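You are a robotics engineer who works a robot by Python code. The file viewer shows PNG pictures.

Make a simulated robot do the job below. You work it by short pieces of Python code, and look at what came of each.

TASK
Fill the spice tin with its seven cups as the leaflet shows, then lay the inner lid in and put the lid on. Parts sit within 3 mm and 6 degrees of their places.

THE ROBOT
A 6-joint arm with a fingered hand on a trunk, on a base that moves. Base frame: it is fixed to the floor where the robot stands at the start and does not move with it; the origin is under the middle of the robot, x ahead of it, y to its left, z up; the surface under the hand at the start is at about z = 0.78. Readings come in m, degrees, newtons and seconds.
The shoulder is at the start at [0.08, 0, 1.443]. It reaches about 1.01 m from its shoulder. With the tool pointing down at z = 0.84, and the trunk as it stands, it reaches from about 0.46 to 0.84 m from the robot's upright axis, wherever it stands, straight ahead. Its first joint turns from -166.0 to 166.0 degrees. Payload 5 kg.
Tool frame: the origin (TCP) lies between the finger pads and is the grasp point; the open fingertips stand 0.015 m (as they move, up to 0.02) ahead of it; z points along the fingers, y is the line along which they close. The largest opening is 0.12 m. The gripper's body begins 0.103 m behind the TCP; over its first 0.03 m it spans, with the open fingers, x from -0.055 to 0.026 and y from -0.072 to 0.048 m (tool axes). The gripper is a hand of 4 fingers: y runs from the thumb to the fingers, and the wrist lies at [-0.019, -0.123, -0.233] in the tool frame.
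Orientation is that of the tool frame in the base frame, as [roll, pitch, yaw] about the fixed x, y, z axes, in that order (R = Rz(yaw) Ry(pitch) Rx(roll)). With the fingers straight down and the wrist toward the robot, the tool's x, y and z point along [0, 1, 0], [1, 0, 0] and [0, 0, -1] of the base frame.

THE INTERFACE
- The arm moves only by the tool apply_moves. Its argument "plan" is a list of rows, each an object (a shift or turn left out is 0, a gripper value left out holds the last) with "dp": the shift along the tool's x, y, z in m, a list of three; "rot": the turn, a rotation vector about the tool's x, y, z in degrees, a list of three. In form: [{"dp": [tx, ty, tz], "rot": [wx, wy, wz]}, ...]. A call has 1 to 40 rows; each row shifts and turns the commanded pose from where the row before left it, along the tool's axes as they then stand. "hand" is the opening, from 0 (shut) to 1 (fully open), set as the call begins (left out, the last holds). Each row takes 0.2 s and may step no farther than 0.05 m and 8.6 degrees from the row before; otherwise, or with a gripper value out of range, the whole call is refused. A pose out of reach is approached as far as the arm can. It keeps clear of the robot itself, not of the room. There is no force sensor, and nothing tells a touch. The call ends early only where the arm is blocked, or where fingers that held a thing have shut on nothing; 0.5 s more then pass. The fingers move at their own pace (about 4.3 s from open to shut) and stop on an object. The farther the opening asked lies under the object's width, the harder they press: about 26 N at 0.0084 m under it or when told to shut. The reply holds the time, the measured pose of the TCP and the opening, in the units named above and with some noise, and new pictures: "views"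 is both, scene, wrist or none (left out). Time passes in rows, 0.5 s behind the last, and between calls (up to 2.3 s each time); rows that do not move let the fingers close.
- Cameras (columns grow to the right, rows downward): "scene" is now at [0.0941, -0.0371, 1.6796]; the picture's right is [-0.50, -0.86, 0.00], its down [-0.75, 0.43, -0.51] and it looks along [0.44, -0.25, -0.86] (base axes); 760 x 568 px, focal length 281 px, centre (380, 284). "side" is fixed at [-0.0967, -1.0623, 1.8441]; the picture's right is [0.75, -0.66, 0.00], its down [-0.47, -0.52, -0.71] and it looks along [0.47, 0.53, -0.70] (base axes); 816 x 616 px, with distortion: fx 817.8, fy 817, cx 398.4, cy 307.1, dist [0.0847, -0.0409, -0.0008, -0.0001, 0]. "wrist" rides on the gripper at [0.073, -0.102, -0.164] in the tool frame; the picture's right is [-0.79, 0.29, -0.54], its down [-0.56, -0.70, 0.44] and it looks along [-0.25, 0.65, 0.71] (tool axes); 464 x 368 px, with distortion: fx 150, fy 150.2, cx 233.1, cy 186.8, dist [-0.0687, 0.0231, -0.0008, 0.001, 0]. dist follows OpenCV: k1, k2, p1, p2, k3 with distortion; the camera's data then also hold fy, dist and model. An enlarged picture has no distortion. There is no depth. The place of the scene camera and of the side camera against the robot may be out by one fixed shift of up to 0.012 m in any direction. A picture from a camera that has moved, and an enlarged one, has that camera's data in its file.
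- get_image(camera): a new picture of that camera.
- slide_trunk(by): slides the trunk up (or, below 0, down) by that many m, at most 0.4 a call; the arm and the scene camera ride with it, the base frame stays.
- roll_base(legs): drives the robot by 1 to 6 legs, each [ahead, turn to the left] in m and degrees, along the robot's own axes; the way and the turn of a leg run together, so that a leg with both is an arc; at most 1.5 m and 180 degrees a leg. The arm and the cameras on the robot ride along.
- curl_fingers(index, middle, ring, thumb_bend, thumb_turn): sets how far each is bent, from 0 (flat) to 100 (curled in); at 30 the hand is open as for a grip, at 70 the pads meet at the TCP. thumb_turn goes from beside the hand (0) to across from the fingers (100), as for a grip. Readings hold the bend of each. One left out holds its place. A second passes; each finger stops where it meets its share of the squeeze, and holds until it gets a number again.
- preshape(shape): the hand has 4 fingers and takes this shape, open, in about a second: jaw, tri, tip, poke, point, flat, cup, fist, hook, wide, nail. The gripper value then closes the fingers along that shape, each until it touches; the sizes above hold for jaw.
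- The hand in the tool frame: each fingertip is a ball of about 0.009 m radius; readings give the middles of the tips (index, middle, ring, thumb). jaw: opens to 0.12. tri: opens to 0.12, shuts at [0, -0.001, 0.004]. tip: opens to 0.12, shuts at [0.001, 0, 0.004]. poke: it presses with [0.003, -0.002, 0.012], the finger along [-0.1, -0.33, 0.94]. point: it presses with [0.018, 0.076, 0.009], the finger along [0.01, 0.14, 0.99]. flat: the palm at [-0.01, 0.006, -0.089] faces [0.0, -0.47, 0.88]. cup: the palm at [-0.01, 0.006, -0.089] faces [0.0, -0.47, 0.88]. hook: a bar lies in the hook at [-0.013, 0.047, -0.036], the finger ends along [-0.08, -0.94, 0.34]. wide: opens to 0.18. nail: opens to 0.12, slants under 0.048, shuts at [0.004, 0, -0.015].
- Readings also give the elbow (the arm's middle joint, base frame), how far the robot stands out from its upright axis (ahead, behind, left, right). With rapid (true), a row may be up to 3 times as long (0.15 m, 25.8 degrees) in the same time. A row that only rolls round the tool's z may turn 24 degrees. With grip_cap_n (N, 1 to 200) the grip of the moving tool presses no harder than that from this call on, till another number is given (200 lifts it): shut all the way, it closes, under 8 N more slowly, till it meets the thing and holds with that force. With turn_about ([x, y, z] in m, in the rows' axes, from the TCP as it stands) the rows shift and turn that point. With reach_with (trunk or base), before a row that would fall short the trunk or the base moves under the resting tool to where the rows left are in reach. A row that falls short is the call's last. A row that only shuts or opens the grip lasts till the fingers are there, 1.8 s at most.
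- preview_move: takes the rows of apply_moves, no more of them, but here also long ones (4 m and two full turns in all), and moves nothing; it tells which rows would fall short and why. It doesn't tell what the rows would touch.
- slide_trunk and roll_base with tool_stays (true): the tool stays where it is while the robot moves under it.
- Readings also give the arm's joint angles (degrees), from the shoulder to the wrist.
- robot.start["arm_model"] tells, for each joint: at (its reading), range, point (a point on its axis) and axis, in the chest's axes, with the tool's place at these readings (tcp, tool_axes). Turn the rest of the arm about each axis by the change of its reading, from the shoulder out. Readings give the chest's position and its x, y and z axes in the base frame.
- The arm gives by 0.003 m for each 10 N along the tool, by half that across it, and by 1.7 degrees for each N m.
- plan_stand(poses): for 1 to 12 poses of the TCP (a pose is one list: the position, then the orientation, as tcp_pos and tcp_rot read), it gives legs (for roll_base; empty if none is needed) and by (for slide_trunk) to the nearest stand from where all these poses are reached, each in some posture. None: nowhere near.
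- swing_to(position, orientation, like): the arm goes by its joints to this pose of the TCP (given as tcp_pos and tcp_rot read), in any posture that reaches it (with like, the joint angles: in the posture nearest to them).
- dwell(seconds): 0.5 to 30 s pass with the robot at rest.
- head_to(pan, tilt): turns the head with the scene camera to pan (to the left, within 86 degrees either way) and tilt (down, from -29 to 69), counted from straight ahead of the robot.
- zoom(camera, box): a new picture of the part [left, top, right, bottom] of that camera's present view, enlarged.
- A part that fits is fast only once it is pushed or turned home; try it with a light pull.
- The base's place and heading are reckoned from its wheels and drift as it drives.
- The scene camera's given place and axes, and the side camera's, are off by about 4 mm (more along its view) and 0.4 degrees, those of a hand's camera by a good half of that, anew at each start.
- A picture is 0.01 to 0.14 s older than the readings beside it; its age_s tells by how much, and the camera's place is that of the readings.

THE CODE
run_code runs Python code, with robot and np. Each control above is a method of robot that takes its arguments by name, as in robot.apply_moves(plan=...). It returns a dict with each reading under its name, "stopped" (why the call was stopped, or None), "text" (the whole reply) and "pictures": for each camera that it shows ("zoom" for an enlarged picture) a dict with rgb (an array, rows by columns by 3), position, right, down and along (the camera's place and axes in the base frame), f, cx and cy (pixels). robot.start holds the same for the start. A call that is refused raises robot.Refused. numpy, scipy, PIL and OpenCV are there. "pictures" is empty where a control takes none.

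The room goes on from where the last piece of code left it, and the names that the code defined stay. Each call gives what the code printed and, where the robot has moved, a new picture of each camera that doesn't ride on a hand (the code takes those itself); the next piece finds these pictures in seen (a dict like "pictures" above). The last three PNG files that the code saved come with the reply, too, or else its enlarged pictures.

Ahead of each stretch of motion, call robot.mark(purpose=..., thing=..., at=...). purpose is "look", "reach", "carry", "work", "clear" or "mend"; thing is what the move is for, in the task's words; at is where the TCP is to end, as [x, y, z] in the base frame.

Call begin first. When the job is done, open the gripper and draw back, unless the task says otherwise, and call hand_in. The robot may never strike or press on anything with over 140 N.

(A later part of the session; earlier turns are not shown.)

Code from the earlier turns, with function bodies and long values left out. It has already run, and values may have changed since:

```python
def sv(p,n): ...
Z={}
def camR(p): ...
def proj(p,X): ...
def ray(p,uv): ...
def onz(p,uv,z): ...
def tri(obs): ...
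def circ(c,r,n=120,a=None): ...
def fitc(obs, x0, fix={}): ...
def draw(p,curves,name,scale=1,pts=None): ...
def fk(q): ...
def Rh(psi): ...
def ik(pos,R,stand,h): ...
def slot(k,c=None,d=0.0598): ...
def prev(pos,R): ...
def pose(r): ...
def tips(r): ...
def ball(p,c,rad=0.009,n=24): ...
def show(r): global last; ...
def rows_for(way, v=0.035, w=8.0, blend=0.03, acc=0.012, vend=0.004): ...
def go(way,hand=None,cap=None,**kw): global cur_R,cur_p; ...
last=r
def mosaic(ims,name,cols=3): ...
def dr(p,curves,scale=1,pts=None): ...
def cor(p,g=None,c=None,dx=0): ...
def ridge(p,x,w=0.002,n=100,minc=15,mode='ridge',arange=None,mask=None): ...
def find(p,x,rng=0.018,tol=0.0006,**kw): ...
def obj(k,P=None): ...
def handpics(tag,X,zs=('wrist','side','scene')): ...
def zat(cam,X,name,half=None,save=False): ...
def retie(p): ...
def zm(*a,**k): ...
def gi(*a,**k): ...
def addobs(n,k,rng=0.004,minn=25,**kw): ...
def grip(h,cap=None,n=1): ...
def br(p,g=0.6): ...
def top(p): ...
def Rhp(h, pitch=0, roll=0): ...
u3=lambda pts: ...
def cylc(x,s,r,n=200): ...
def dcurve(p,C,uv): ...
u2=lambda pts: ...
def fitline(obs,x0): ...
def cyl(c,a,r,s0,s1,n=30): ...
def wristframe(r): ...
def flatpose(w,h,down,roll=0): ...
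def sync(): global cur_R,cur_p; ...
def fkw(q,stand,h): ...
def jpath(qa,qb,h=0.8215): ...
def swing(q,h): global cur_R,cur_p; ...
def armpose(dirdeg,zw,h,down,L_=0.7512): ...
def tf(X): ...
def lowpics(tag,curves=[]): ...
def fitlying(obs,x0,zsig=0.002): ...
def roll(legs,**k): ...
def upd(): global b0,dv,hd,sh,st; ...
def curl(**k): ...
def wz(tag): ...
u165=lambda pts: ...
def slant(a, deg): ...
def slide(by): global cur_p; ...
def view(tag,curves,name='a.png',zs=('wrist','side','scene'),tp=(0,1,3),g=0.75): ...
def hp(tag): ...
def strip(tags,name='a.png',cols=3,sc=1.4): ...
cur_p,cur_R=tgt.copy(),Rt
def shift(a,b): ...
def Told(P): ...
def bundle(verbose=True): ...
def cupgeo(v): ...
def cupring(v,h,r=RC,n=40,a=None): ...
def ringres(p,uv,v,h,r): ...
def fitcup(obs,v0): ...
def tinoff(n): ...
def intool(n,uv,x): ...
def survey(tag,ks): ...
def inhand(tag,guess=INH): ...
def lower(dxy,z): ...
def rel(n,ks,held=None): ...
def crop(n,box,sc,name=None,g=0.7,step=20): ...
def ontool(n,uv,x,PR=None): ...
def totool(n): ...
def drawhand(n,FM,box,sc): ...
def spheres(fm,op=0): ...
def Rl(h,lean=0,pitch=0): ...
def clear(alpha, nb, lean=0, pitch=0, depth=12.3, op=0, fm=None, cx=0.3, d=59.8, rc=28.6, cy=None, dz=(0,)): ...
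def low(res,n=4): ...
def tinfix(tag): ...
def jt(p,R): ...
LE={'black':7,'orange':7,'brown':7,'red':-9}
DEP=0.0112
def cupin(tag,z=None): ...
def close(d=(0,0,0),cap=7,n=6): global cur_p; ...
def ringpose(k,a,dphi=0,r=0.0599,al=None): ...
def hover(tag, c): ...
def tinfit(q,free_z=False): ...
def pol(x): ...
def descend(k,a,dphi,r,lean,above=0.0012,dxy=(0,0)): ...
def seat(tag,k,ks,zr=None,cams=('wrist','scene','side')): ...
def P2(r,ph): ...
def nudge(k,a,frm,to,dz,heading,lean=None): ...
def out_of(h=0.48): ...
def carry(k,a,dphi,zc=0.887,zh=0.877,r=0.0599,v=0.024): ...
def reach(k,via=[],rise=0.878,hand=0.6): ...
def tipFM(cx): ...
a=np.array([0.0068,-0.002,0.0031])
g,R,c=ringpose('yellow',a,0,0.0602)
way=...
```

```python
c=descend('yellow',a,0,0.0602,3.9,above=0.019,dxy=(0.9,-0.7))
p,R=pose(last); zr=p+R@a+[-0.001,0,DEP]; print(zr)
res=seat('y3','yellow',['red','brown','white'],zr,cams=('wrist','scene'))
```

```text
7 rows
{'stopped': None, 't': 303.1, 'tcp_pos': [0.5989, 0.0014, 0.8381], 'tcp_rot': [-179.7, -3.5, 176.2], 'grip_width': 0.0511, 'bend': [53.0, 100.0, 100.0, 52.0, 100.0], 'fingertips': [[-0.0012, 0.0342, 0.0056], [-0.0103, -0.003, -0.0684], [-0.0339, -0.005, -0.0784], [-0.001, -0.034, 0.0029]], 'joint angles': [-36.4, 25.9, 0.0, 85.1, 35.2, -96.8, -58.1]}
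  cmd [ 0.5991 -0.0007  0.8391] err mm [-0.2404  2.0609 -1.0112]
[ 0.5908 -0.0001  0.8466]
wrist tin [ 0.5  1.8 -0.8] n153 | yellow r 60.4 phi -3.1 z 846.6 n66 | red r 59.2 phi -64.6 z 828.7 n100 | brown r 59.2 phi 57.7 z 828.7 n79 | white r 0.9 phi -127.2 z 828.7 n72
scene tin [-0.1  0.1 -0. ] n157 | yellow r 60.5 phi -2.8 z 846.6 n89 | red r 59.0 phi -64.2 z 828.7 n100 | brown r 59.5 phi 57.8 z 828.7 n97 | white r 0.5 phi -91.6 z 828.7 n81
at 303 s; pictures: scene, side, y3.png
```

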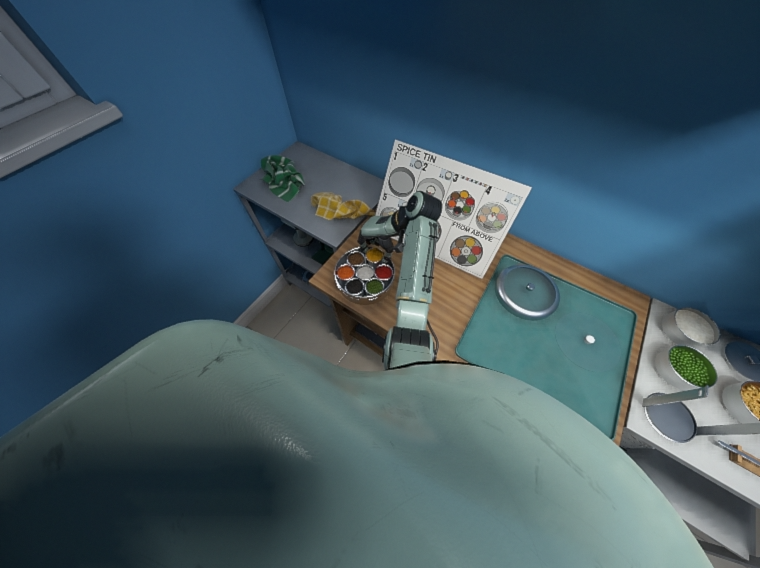

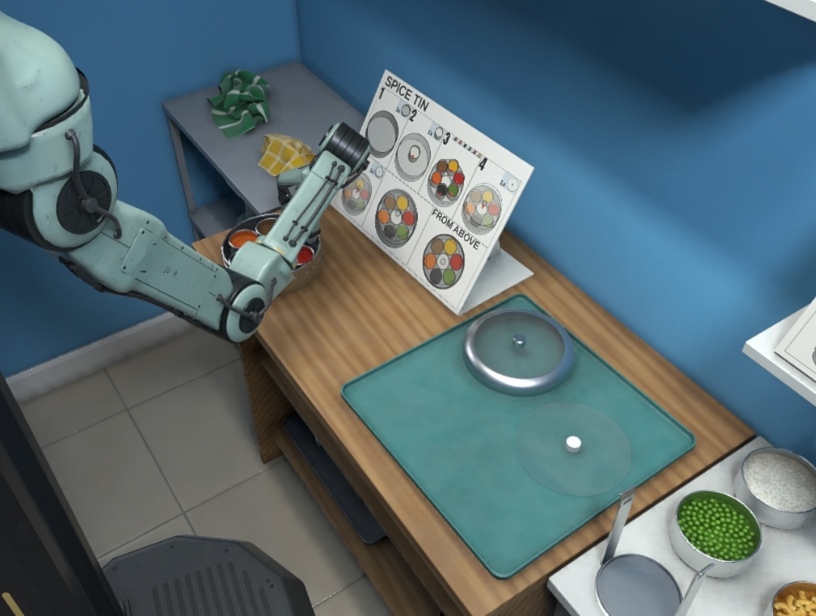

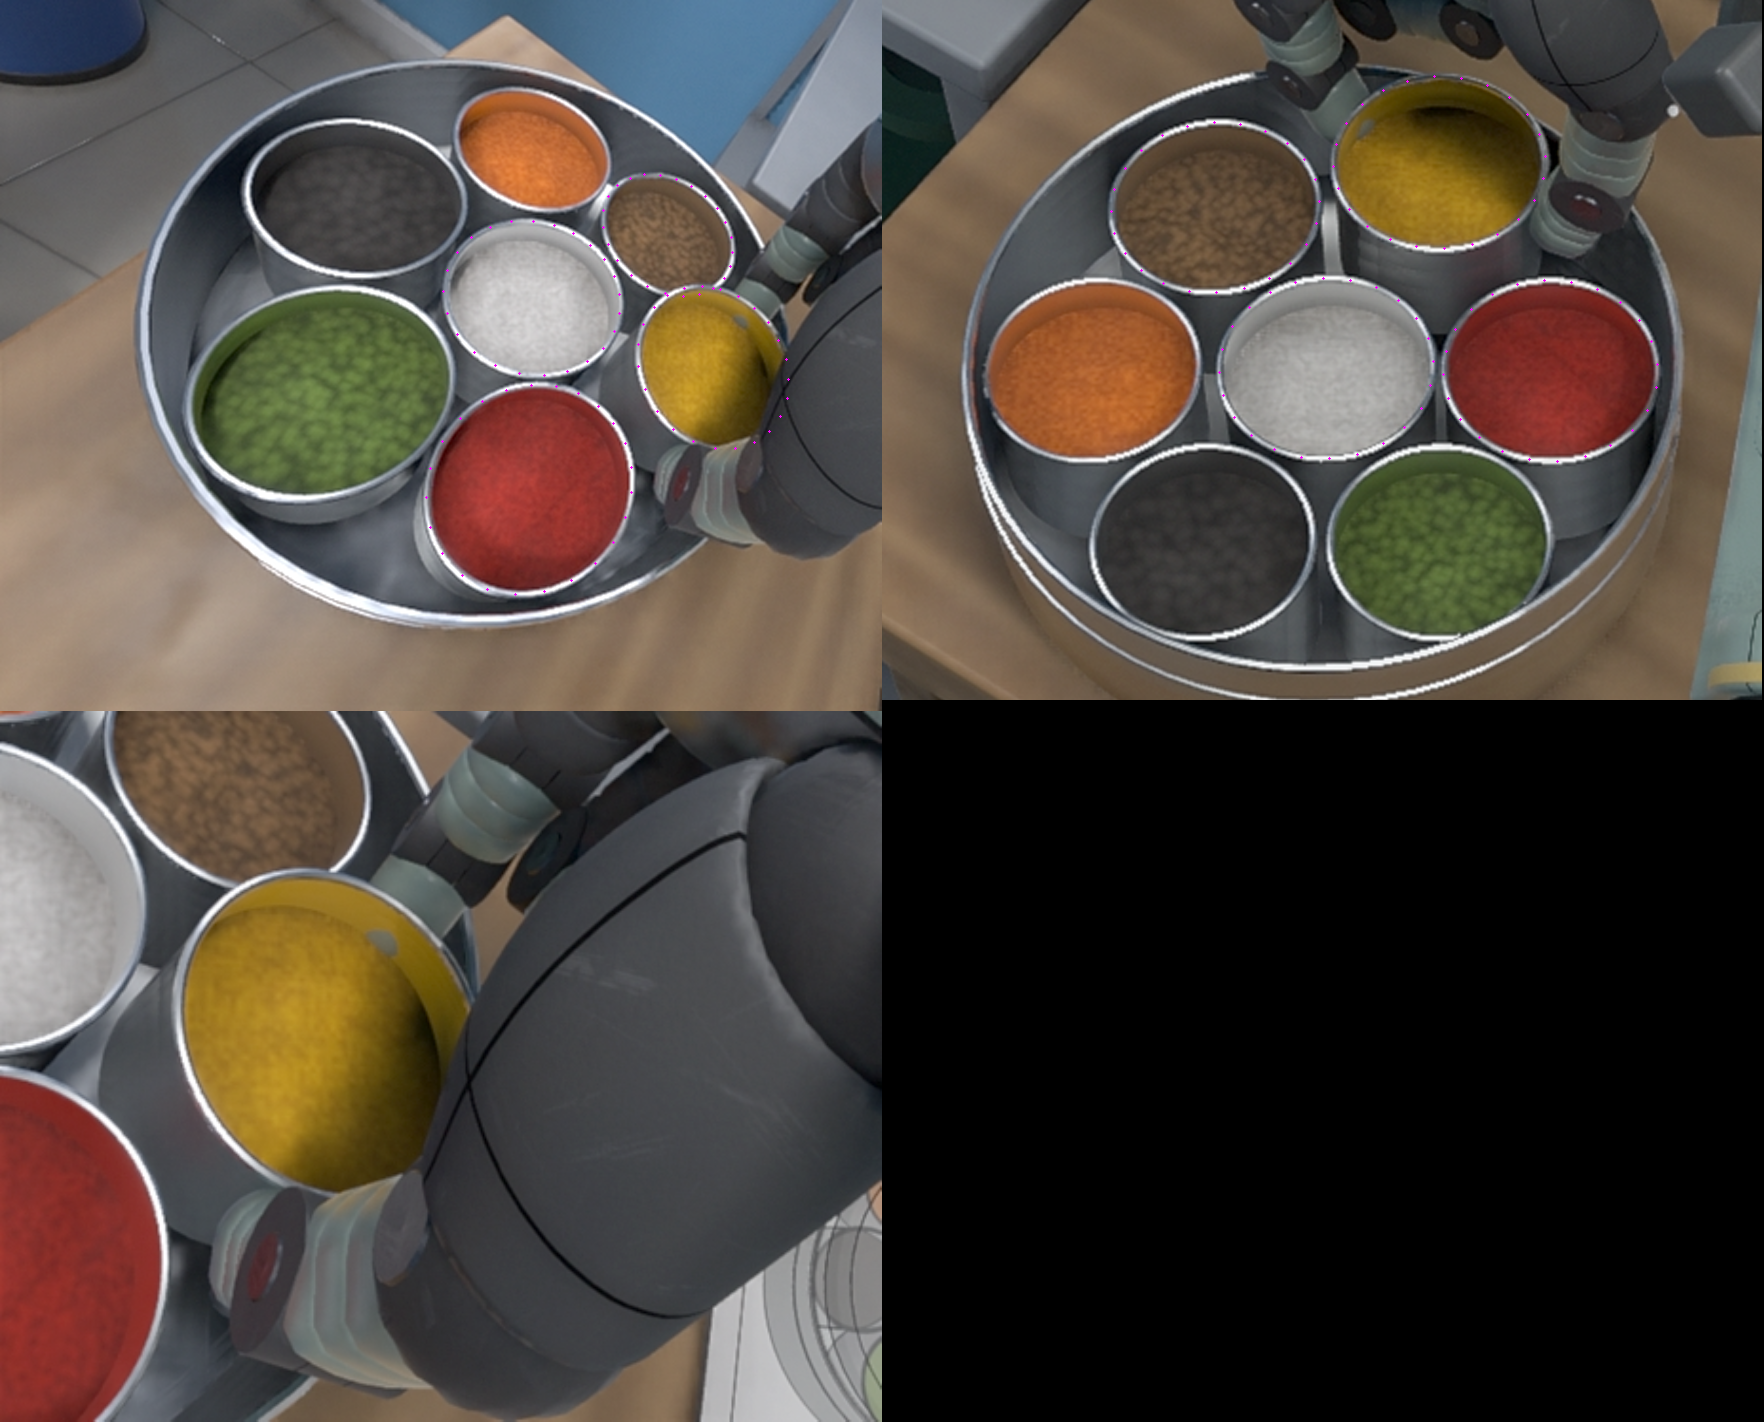

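```python
go([(cur_p+[-0.0001,0.0002,-0.0176],cur_R)],v=0.005,acc=0.002,vend=0.001)
p,R=pose(last); zr=p+R@a+[-0.001,0,DEP]; print(zr)
res=seat('y4','yellow',['red','brown','white'],zr,cams=('wrist','scene'))
```

```text
7 rows
{'stopped': None, 't': 304.7, 'tcp_pos': [0.6002, 0.0002, 0.8206], 'tcp_rot': [-179.9, -3.3, 176.3], 'grip_width': 0.0517, 'bend': [53.0, 100.0, 100.0, 52.0, 100.0], 'fingertips': [[0.0008, 0.0338, 0.0038], [-0.0103, -0.003, -0.0684], [-0.0339, -0.005, -0.0784], [-0.0011, -0.0362, 0.0024]], 'joint angles': [-36.4, 25.3, 0.0, 83.2, 35.0, -94.8, -59.6]}
  cmd [ 0.599  -0.0005  0.8215] err mm [ 1.1596  0.6609 -0.9112]
[ 0.5921 -0.0014  0.8291]
wrist tin [ 2.   0.8 -1. ] n149 | yellow r 60.5 phi -3.1 z 829.1 n68 | red r 59.2 phi -64.8 z 828.7 n100 | brown r 59.2 phi 58.1 z 828.7 n93 | white r 1.1 phi -130.8 z 828.7 n77
scene tin [-0.1  0.1 -0. ] n155 | yellow r 60.7 phi -2.8 z 829.1 n94 | red r 59.0 phi -64.2 z 828.7 n100 | brown r 59.5 phi 57.8 z 828.7 n100 | white r 0.5 phi -90.3 z 828.7 n78
at 305 s; pictures: scene, side, y4.png
```

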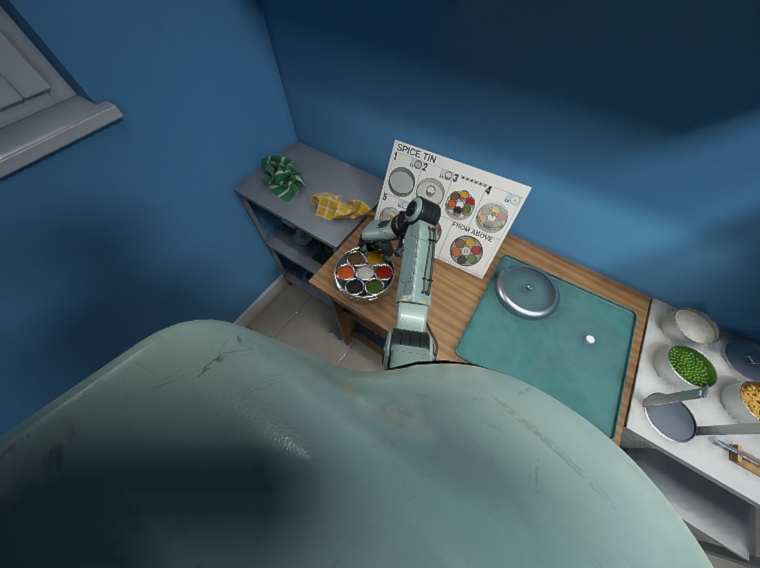

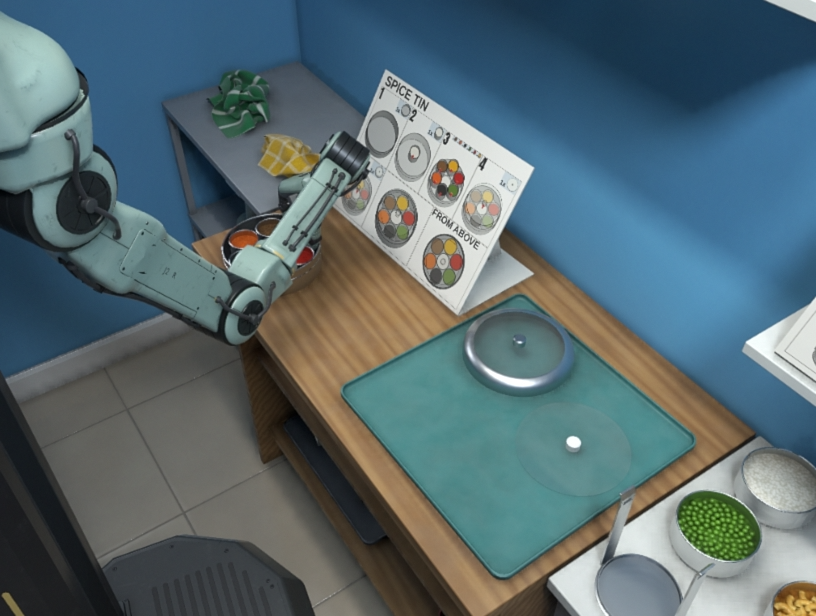

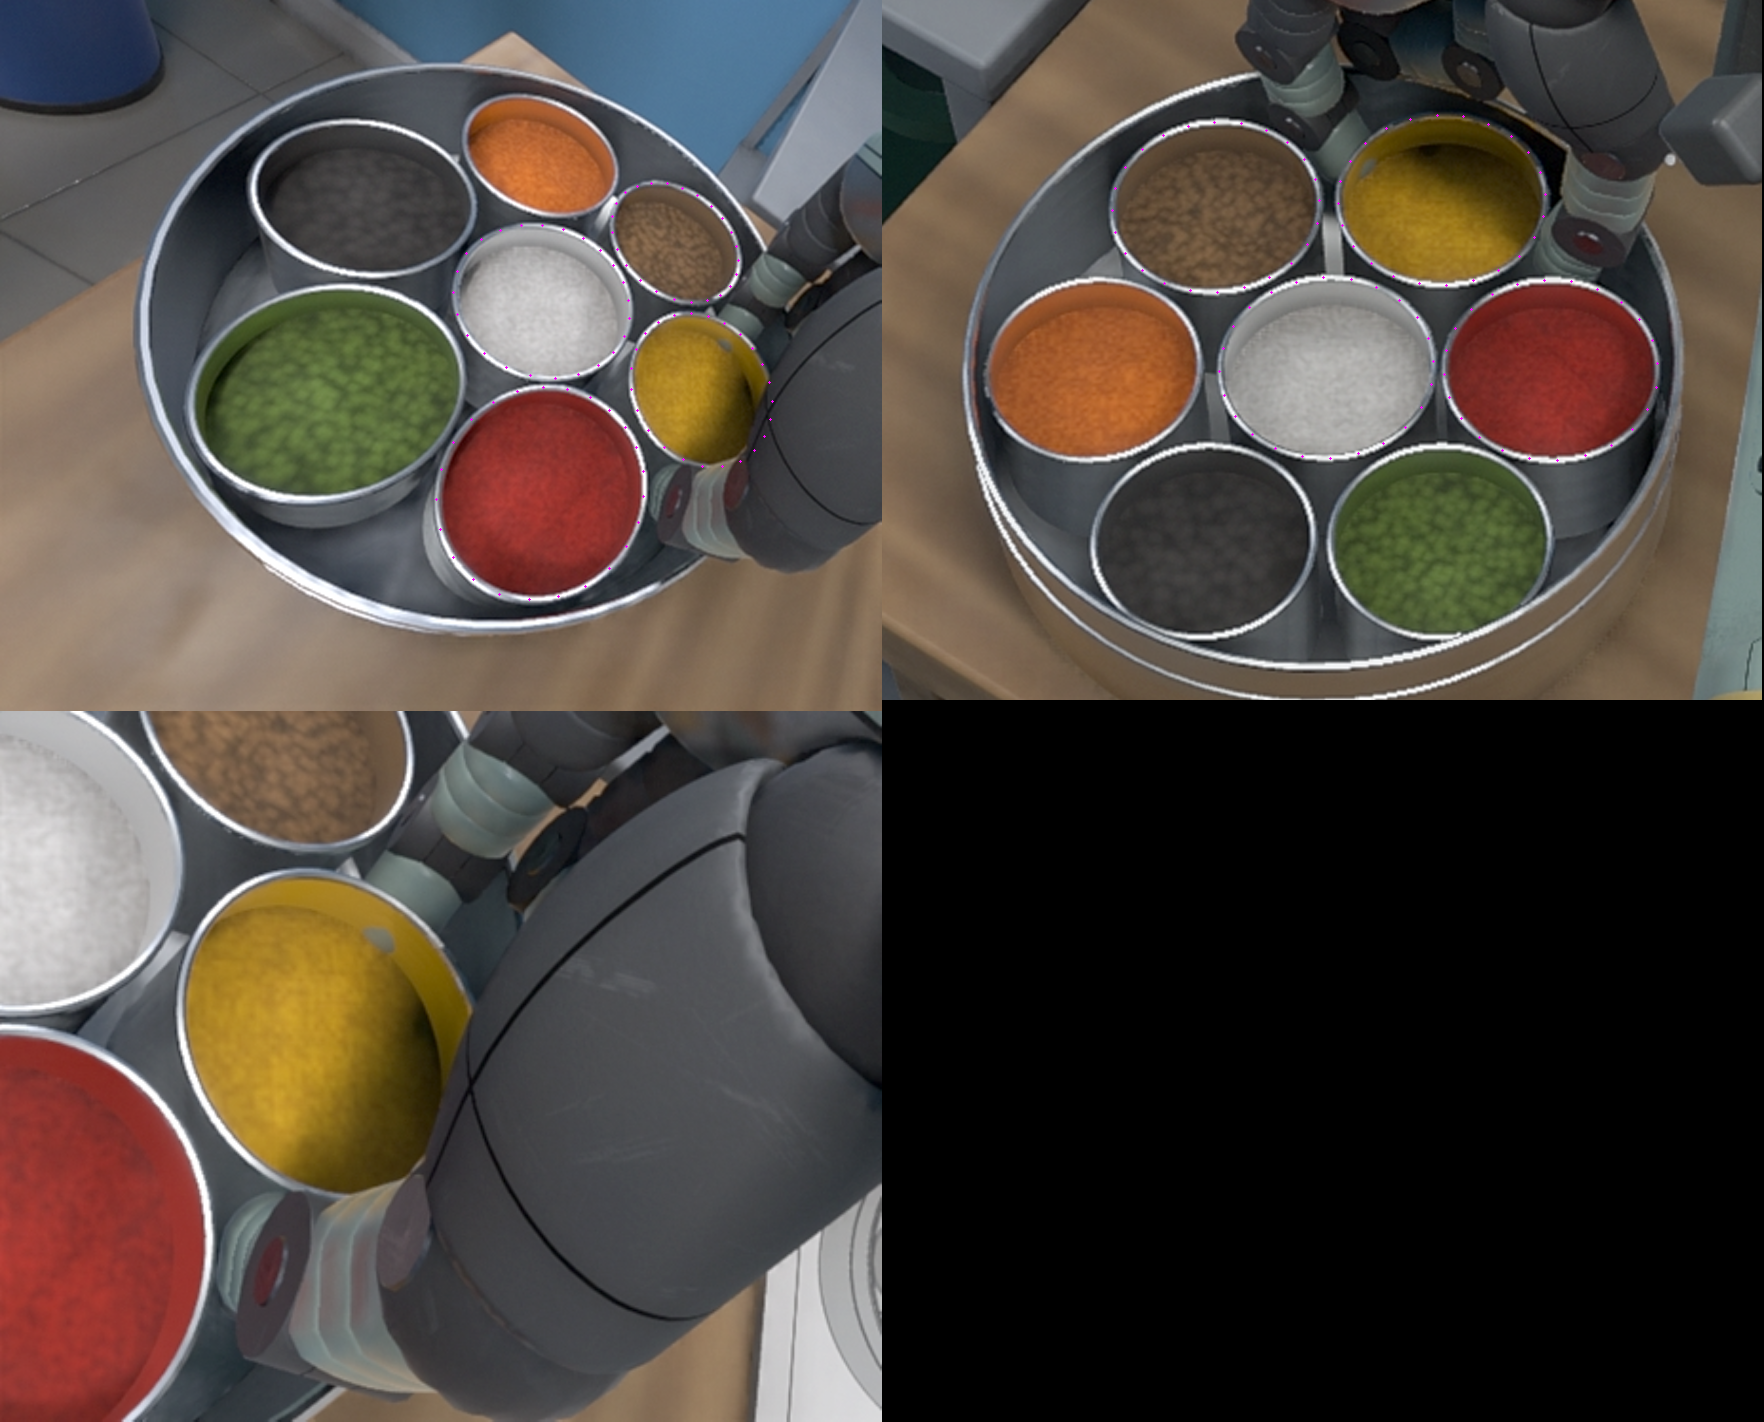

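```python
robot.mark(purpose='clear',thing='yellow cup',at=(cur_p+[0,0,0.045]).tolist())
r=grip(0.48)
res=seat('y5','yellow',['red','brown','white'],cams=('wrist','scene'))
```

```text
{'stopped': None, 't': 305.6, 'tcp_pos': [0.5988, 0.0015, 0.8202], 'tcp_rot': [-179.6, -3.4, 176.2], 'grip_width': 0.0557, 'bend': [52.0, 100.0, 100.0, 51.0, 100.0], 'fingertips': [[0.0008, 0.0356, 0.0053], [-0.0103, -0.003, -0.0684], [-0.0339, -0.005, -0.0784], [-0.0015, -0.0382, 0.003]], 'joint angles': [-36.5, 25.3, 0.0, 83.2, 35.0, -94.8, -59.6]}
  cmd [ 0.599  -0.0005  0.8215] err mm [-0.2404  1.9609 -1.3112]
wrist tin [ 0.8  2.  -1. ] n146 | yellow r 60.3 phi -2.6 z 828.7 n72 | red r 59.2 phi -64.6 z 828.7 n100 | brown r 59.3 phi 57.9 z 828.7 n94 | white r 0.9 phi -136.4 z 828.7 n82
scene tin [-0.1  0.2 -0. ] n150 | yellow r 60.5 phi -2.3 z 828.7 n100 | red r 59.0 phi -64.2 z 828.7 n100 | brown r 59.5 phi 57.8 z 828.7 n100 | white r 0.5 phi -87.3 z 828.7 n77
at 306 s; pictures: scene, side, y5.png
```

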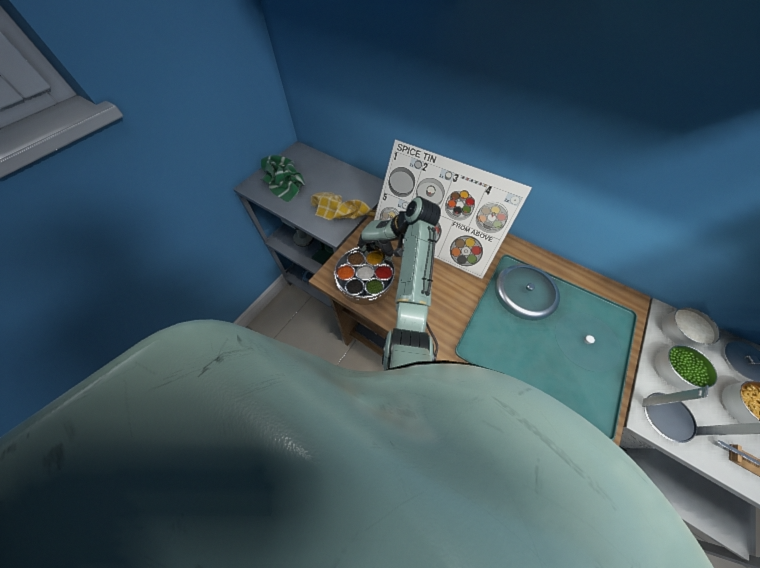

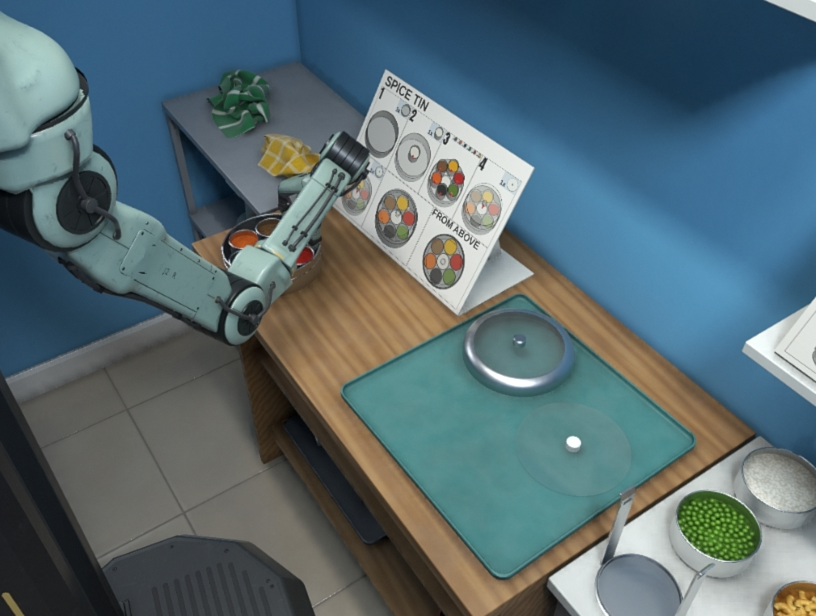

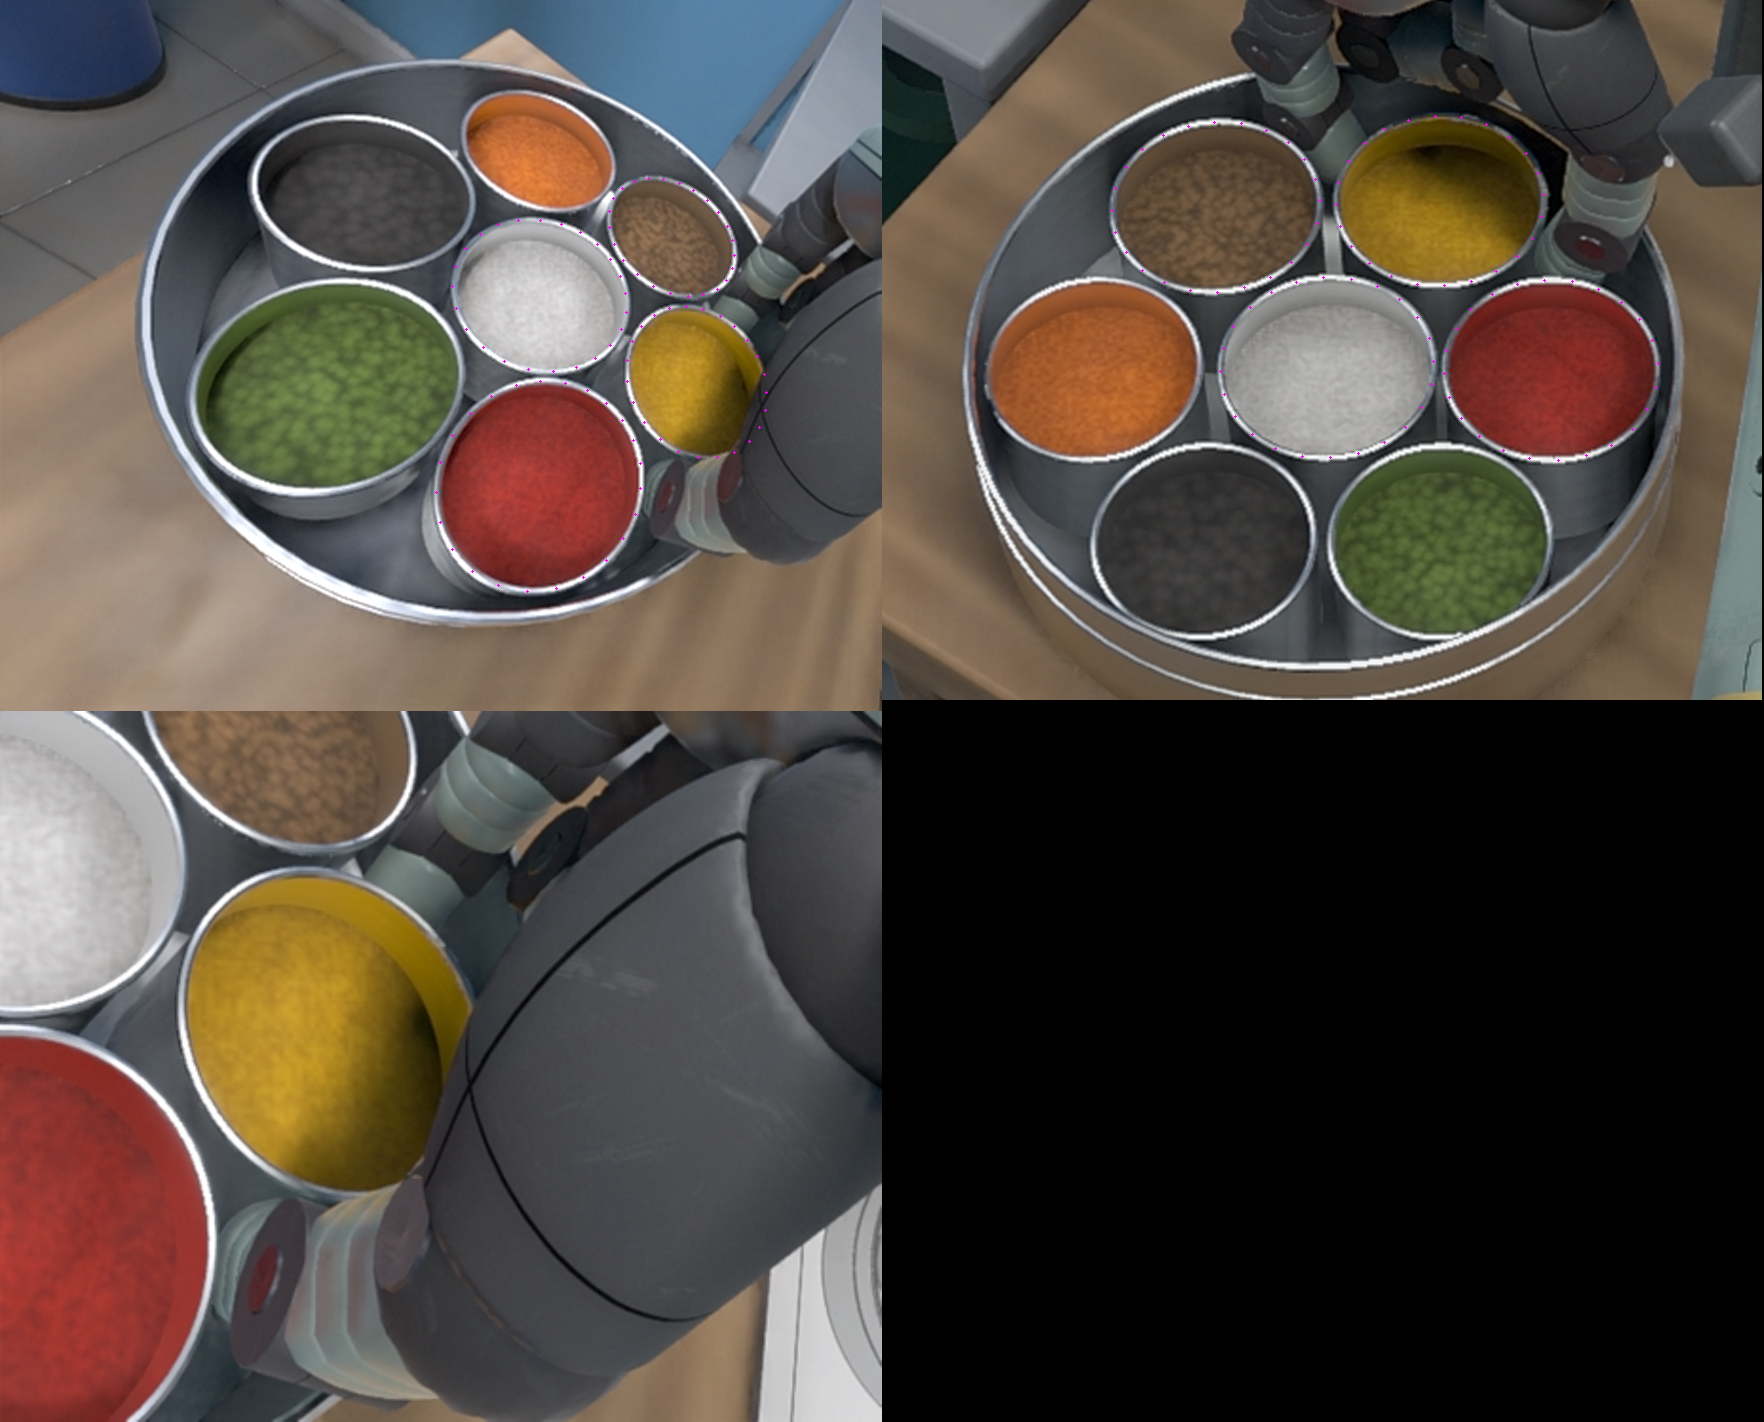

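```python
go([(cur_p+[0.0005,0,0.05],cur_R)],v=0.014,acc=0.003,vend=0.008)
res=seat('y6','yellow',['red','green','black','orange','brown','white'],cams=('wrist','scene'))
for nm,c0 in (('il',[0.634,-0.667,0.795]),('ld',[0.716,-0.474,0.81])):
    for cam in('side','scene'): zat(cam,circ(np.array(c0),0.098),nm+'_'+cam)
mosaic([br(Z[n],0.8) for n in('il_side','il_scene','ld_side','ld_scene')],'a.png',2)
zm('side',[330,60,540,220],'leaf_a',False); zm('side',[320,150,500,290],'leaf_b',False)
mosaic([Z['leaf_a']['rgb'],Z['leaf_b']['rgb']],'b.png',2)
```

```text
7 rows
{'stopped': None, 't': 307.5, 'tcp_pos': [0.5993, -0.0004, 0.8712], 'tcp_rot': [-179.7, -3.4, 176.3], 'grip_width': 0.0573, 'bend': [50.0, 93.0, 95.0, 50.0, 100.0], 'fingertips': [[0.0003, 0.0375, 0.0058], [-0.0104, -0.0047, -0.0561], [-0.0323, -0.0082, -0.0665], [-0.0003, -0.0392, 0.0029]], 'joint angles': [-36.5, 27.3, 0.0, 88.7, 35.6, -100.9, -55.2]}
  cmd [ 0.5995 -0.0005  0.8715] err mm [-0.2404  0.0609 -0.3112]
wrist tin [ 0.9 -0.7 -1.3] n175 | yellow r 60.3 phi -2.5 z 828.7 n77 | red r 59.2 phi -64.6 z 828.7 n100 | green r 61.0 phi -123.2 z 828.7 n100 | black r 60.1 phi 177.5 z 828.7 n100 | orange r 60.5 phi 117.7 z 828.7 n91 | brown r 59.2 phi 58.0 z 828.7 n91 | white r 1.0 phi -133.3 z 828.7 n72
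scene tin [-0.  0. -0.] n168 | yellow r 60.6 phi -2.3 z 828.7 n90 | red r 59.0 phi -64.2 z 828.7 n100 | green r 60.7 phi -123.0 z 828.7 n93 | black r 59.9 phi 177.5 z 828.7 n95 | orange r 60.4 phi 117.4 z 828.7 n100 | brown r 59.5 phi 57.7 z 828.7 n91 | white r 0.5 phi -85.3 z 828.7 n78
at 307 s; pictures: scene, side, y6.png, a.png, b.png
```

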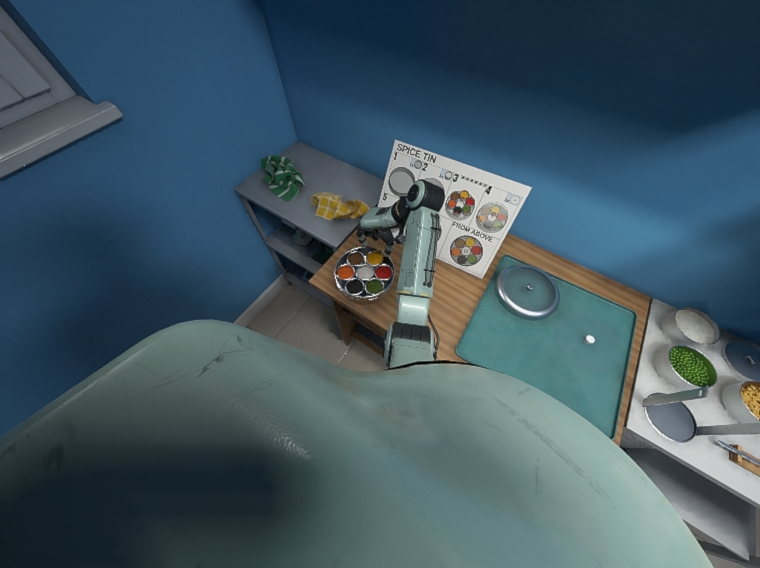

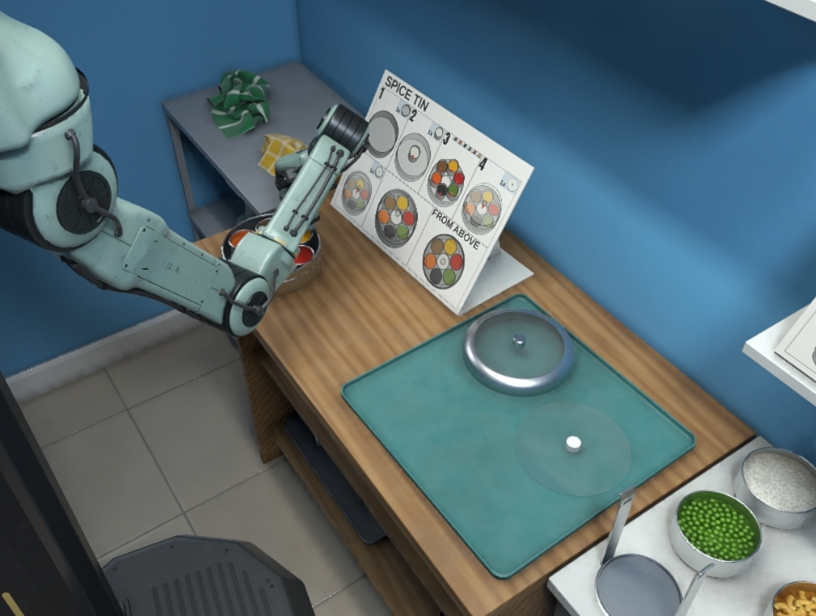

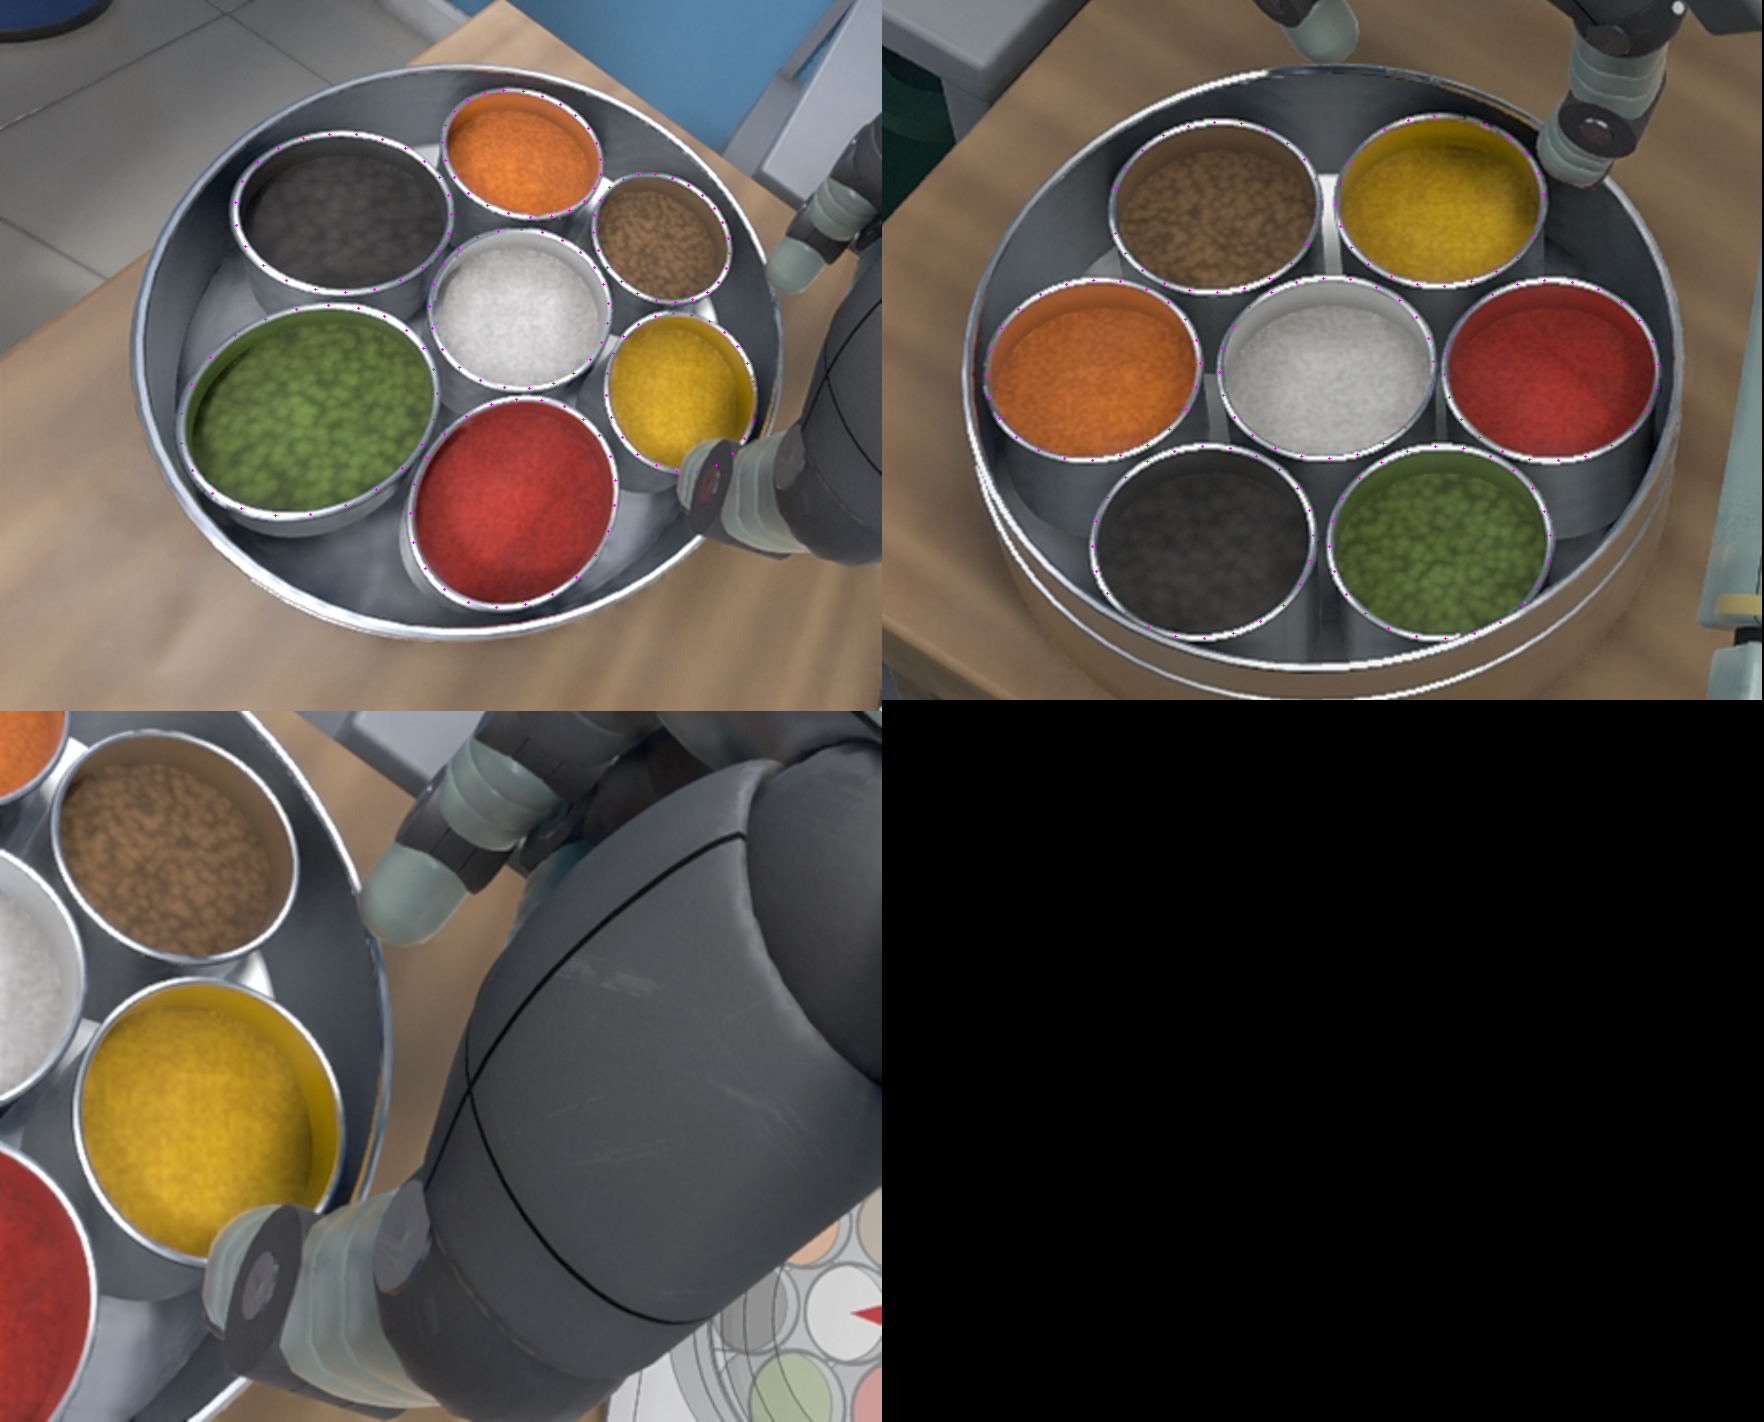

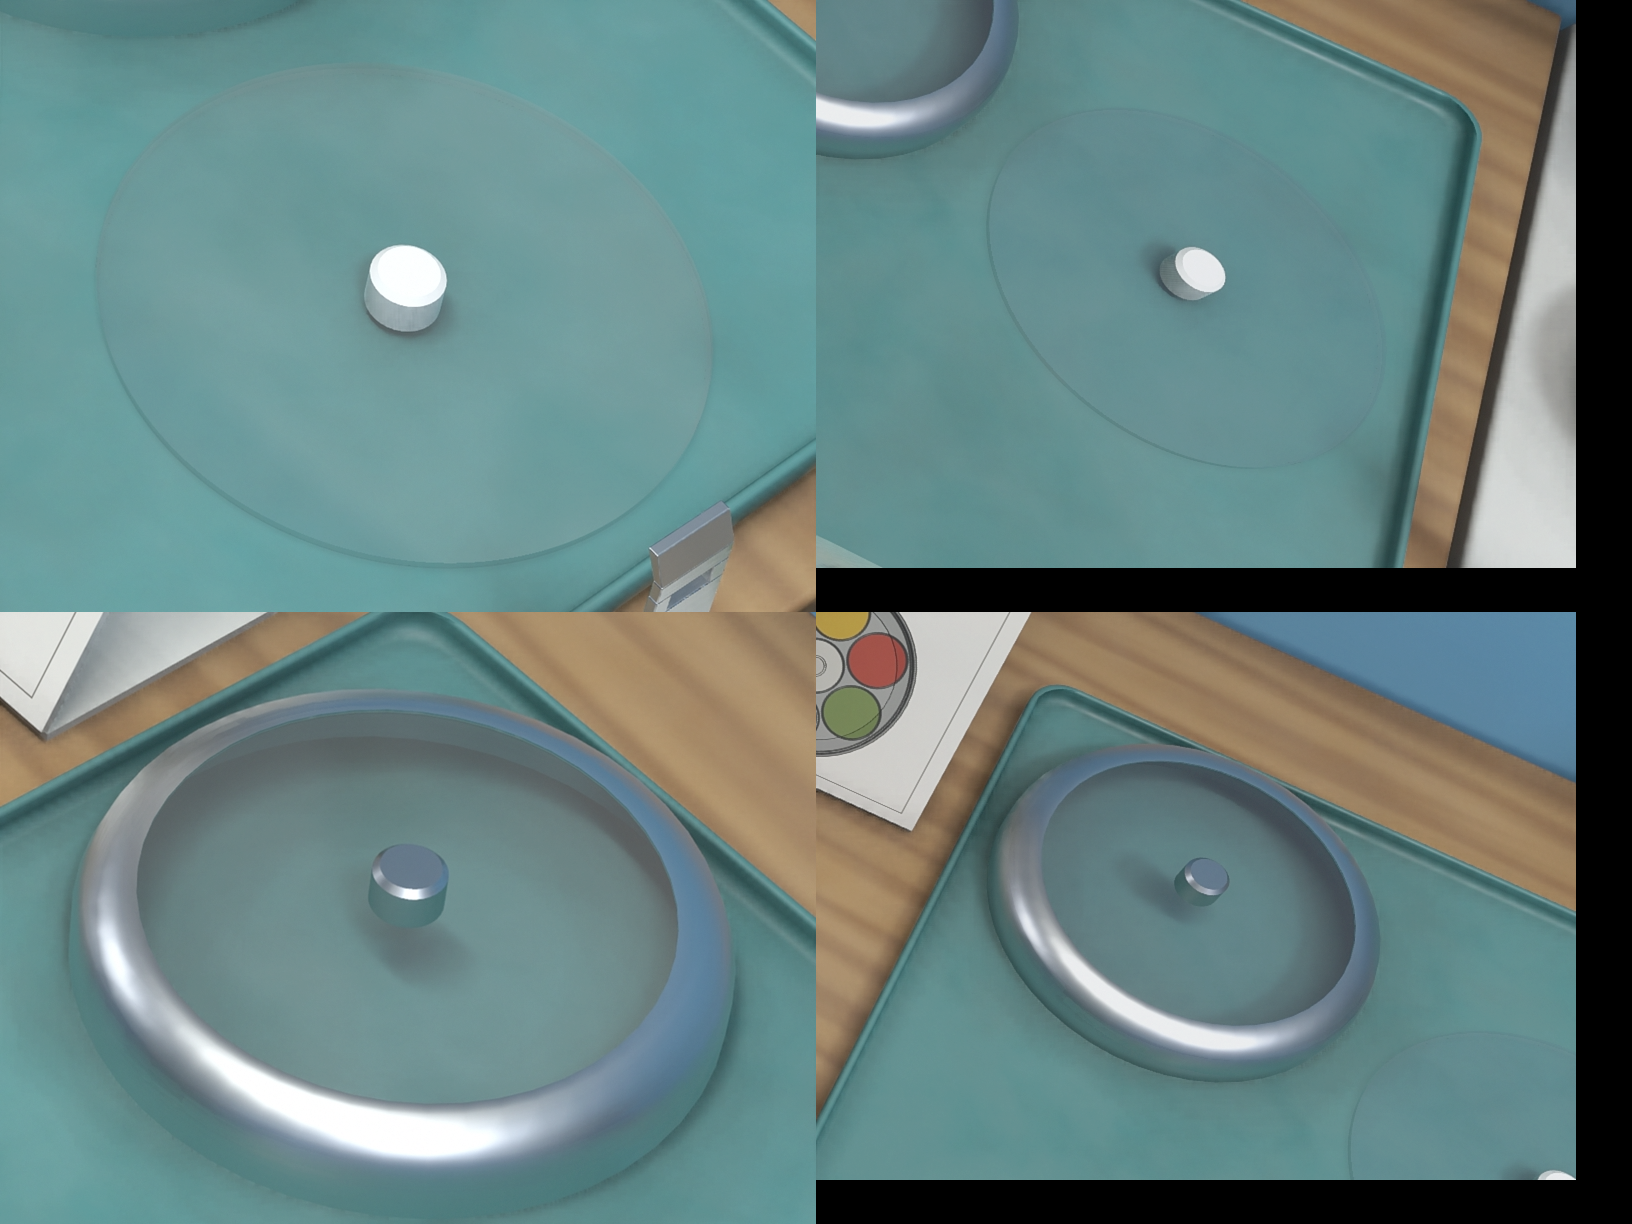

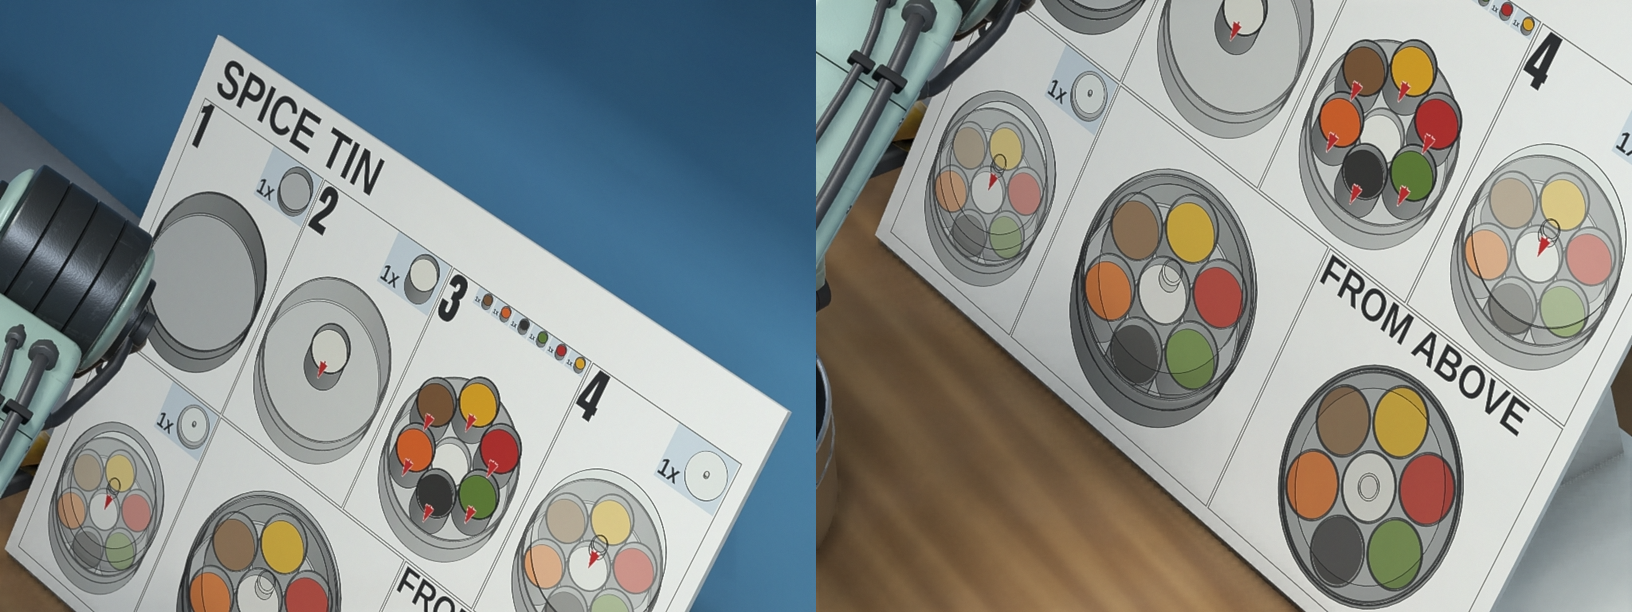

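```python
mosaic([crop('il_side',[350,230,470,350],7,g=1.3,step=10),crop('il_scene',[330,230,430,330],8.4,g=1.3,step=10),crop('ld_side',[350,215,470,335],7,g=0.8,step=10),crop('ld_scene',[335,220,435,320],8.4,g=0.8,step=10)],'a.png',2)
S,C=cor(Z['il_side']),cor(Z['il_scene'])
print(tri([(S,(408,274)),(C,(385.5,267.5))]))
S2,C2=cor(Z['ld_side']),cor(Z['ld_scene'])
print(tri([(S2,(410,255)),(C2,(391.5,261.5))]))
```

```text
(array([ 0.6334, -0.6669,  0.803 ]), array([0.0002, 0.0002]))
(array([ 0.7145, -0.4742,  0.8268]), array([0.0004, 0.0004]))
at 307 s; pictures: a.png
```

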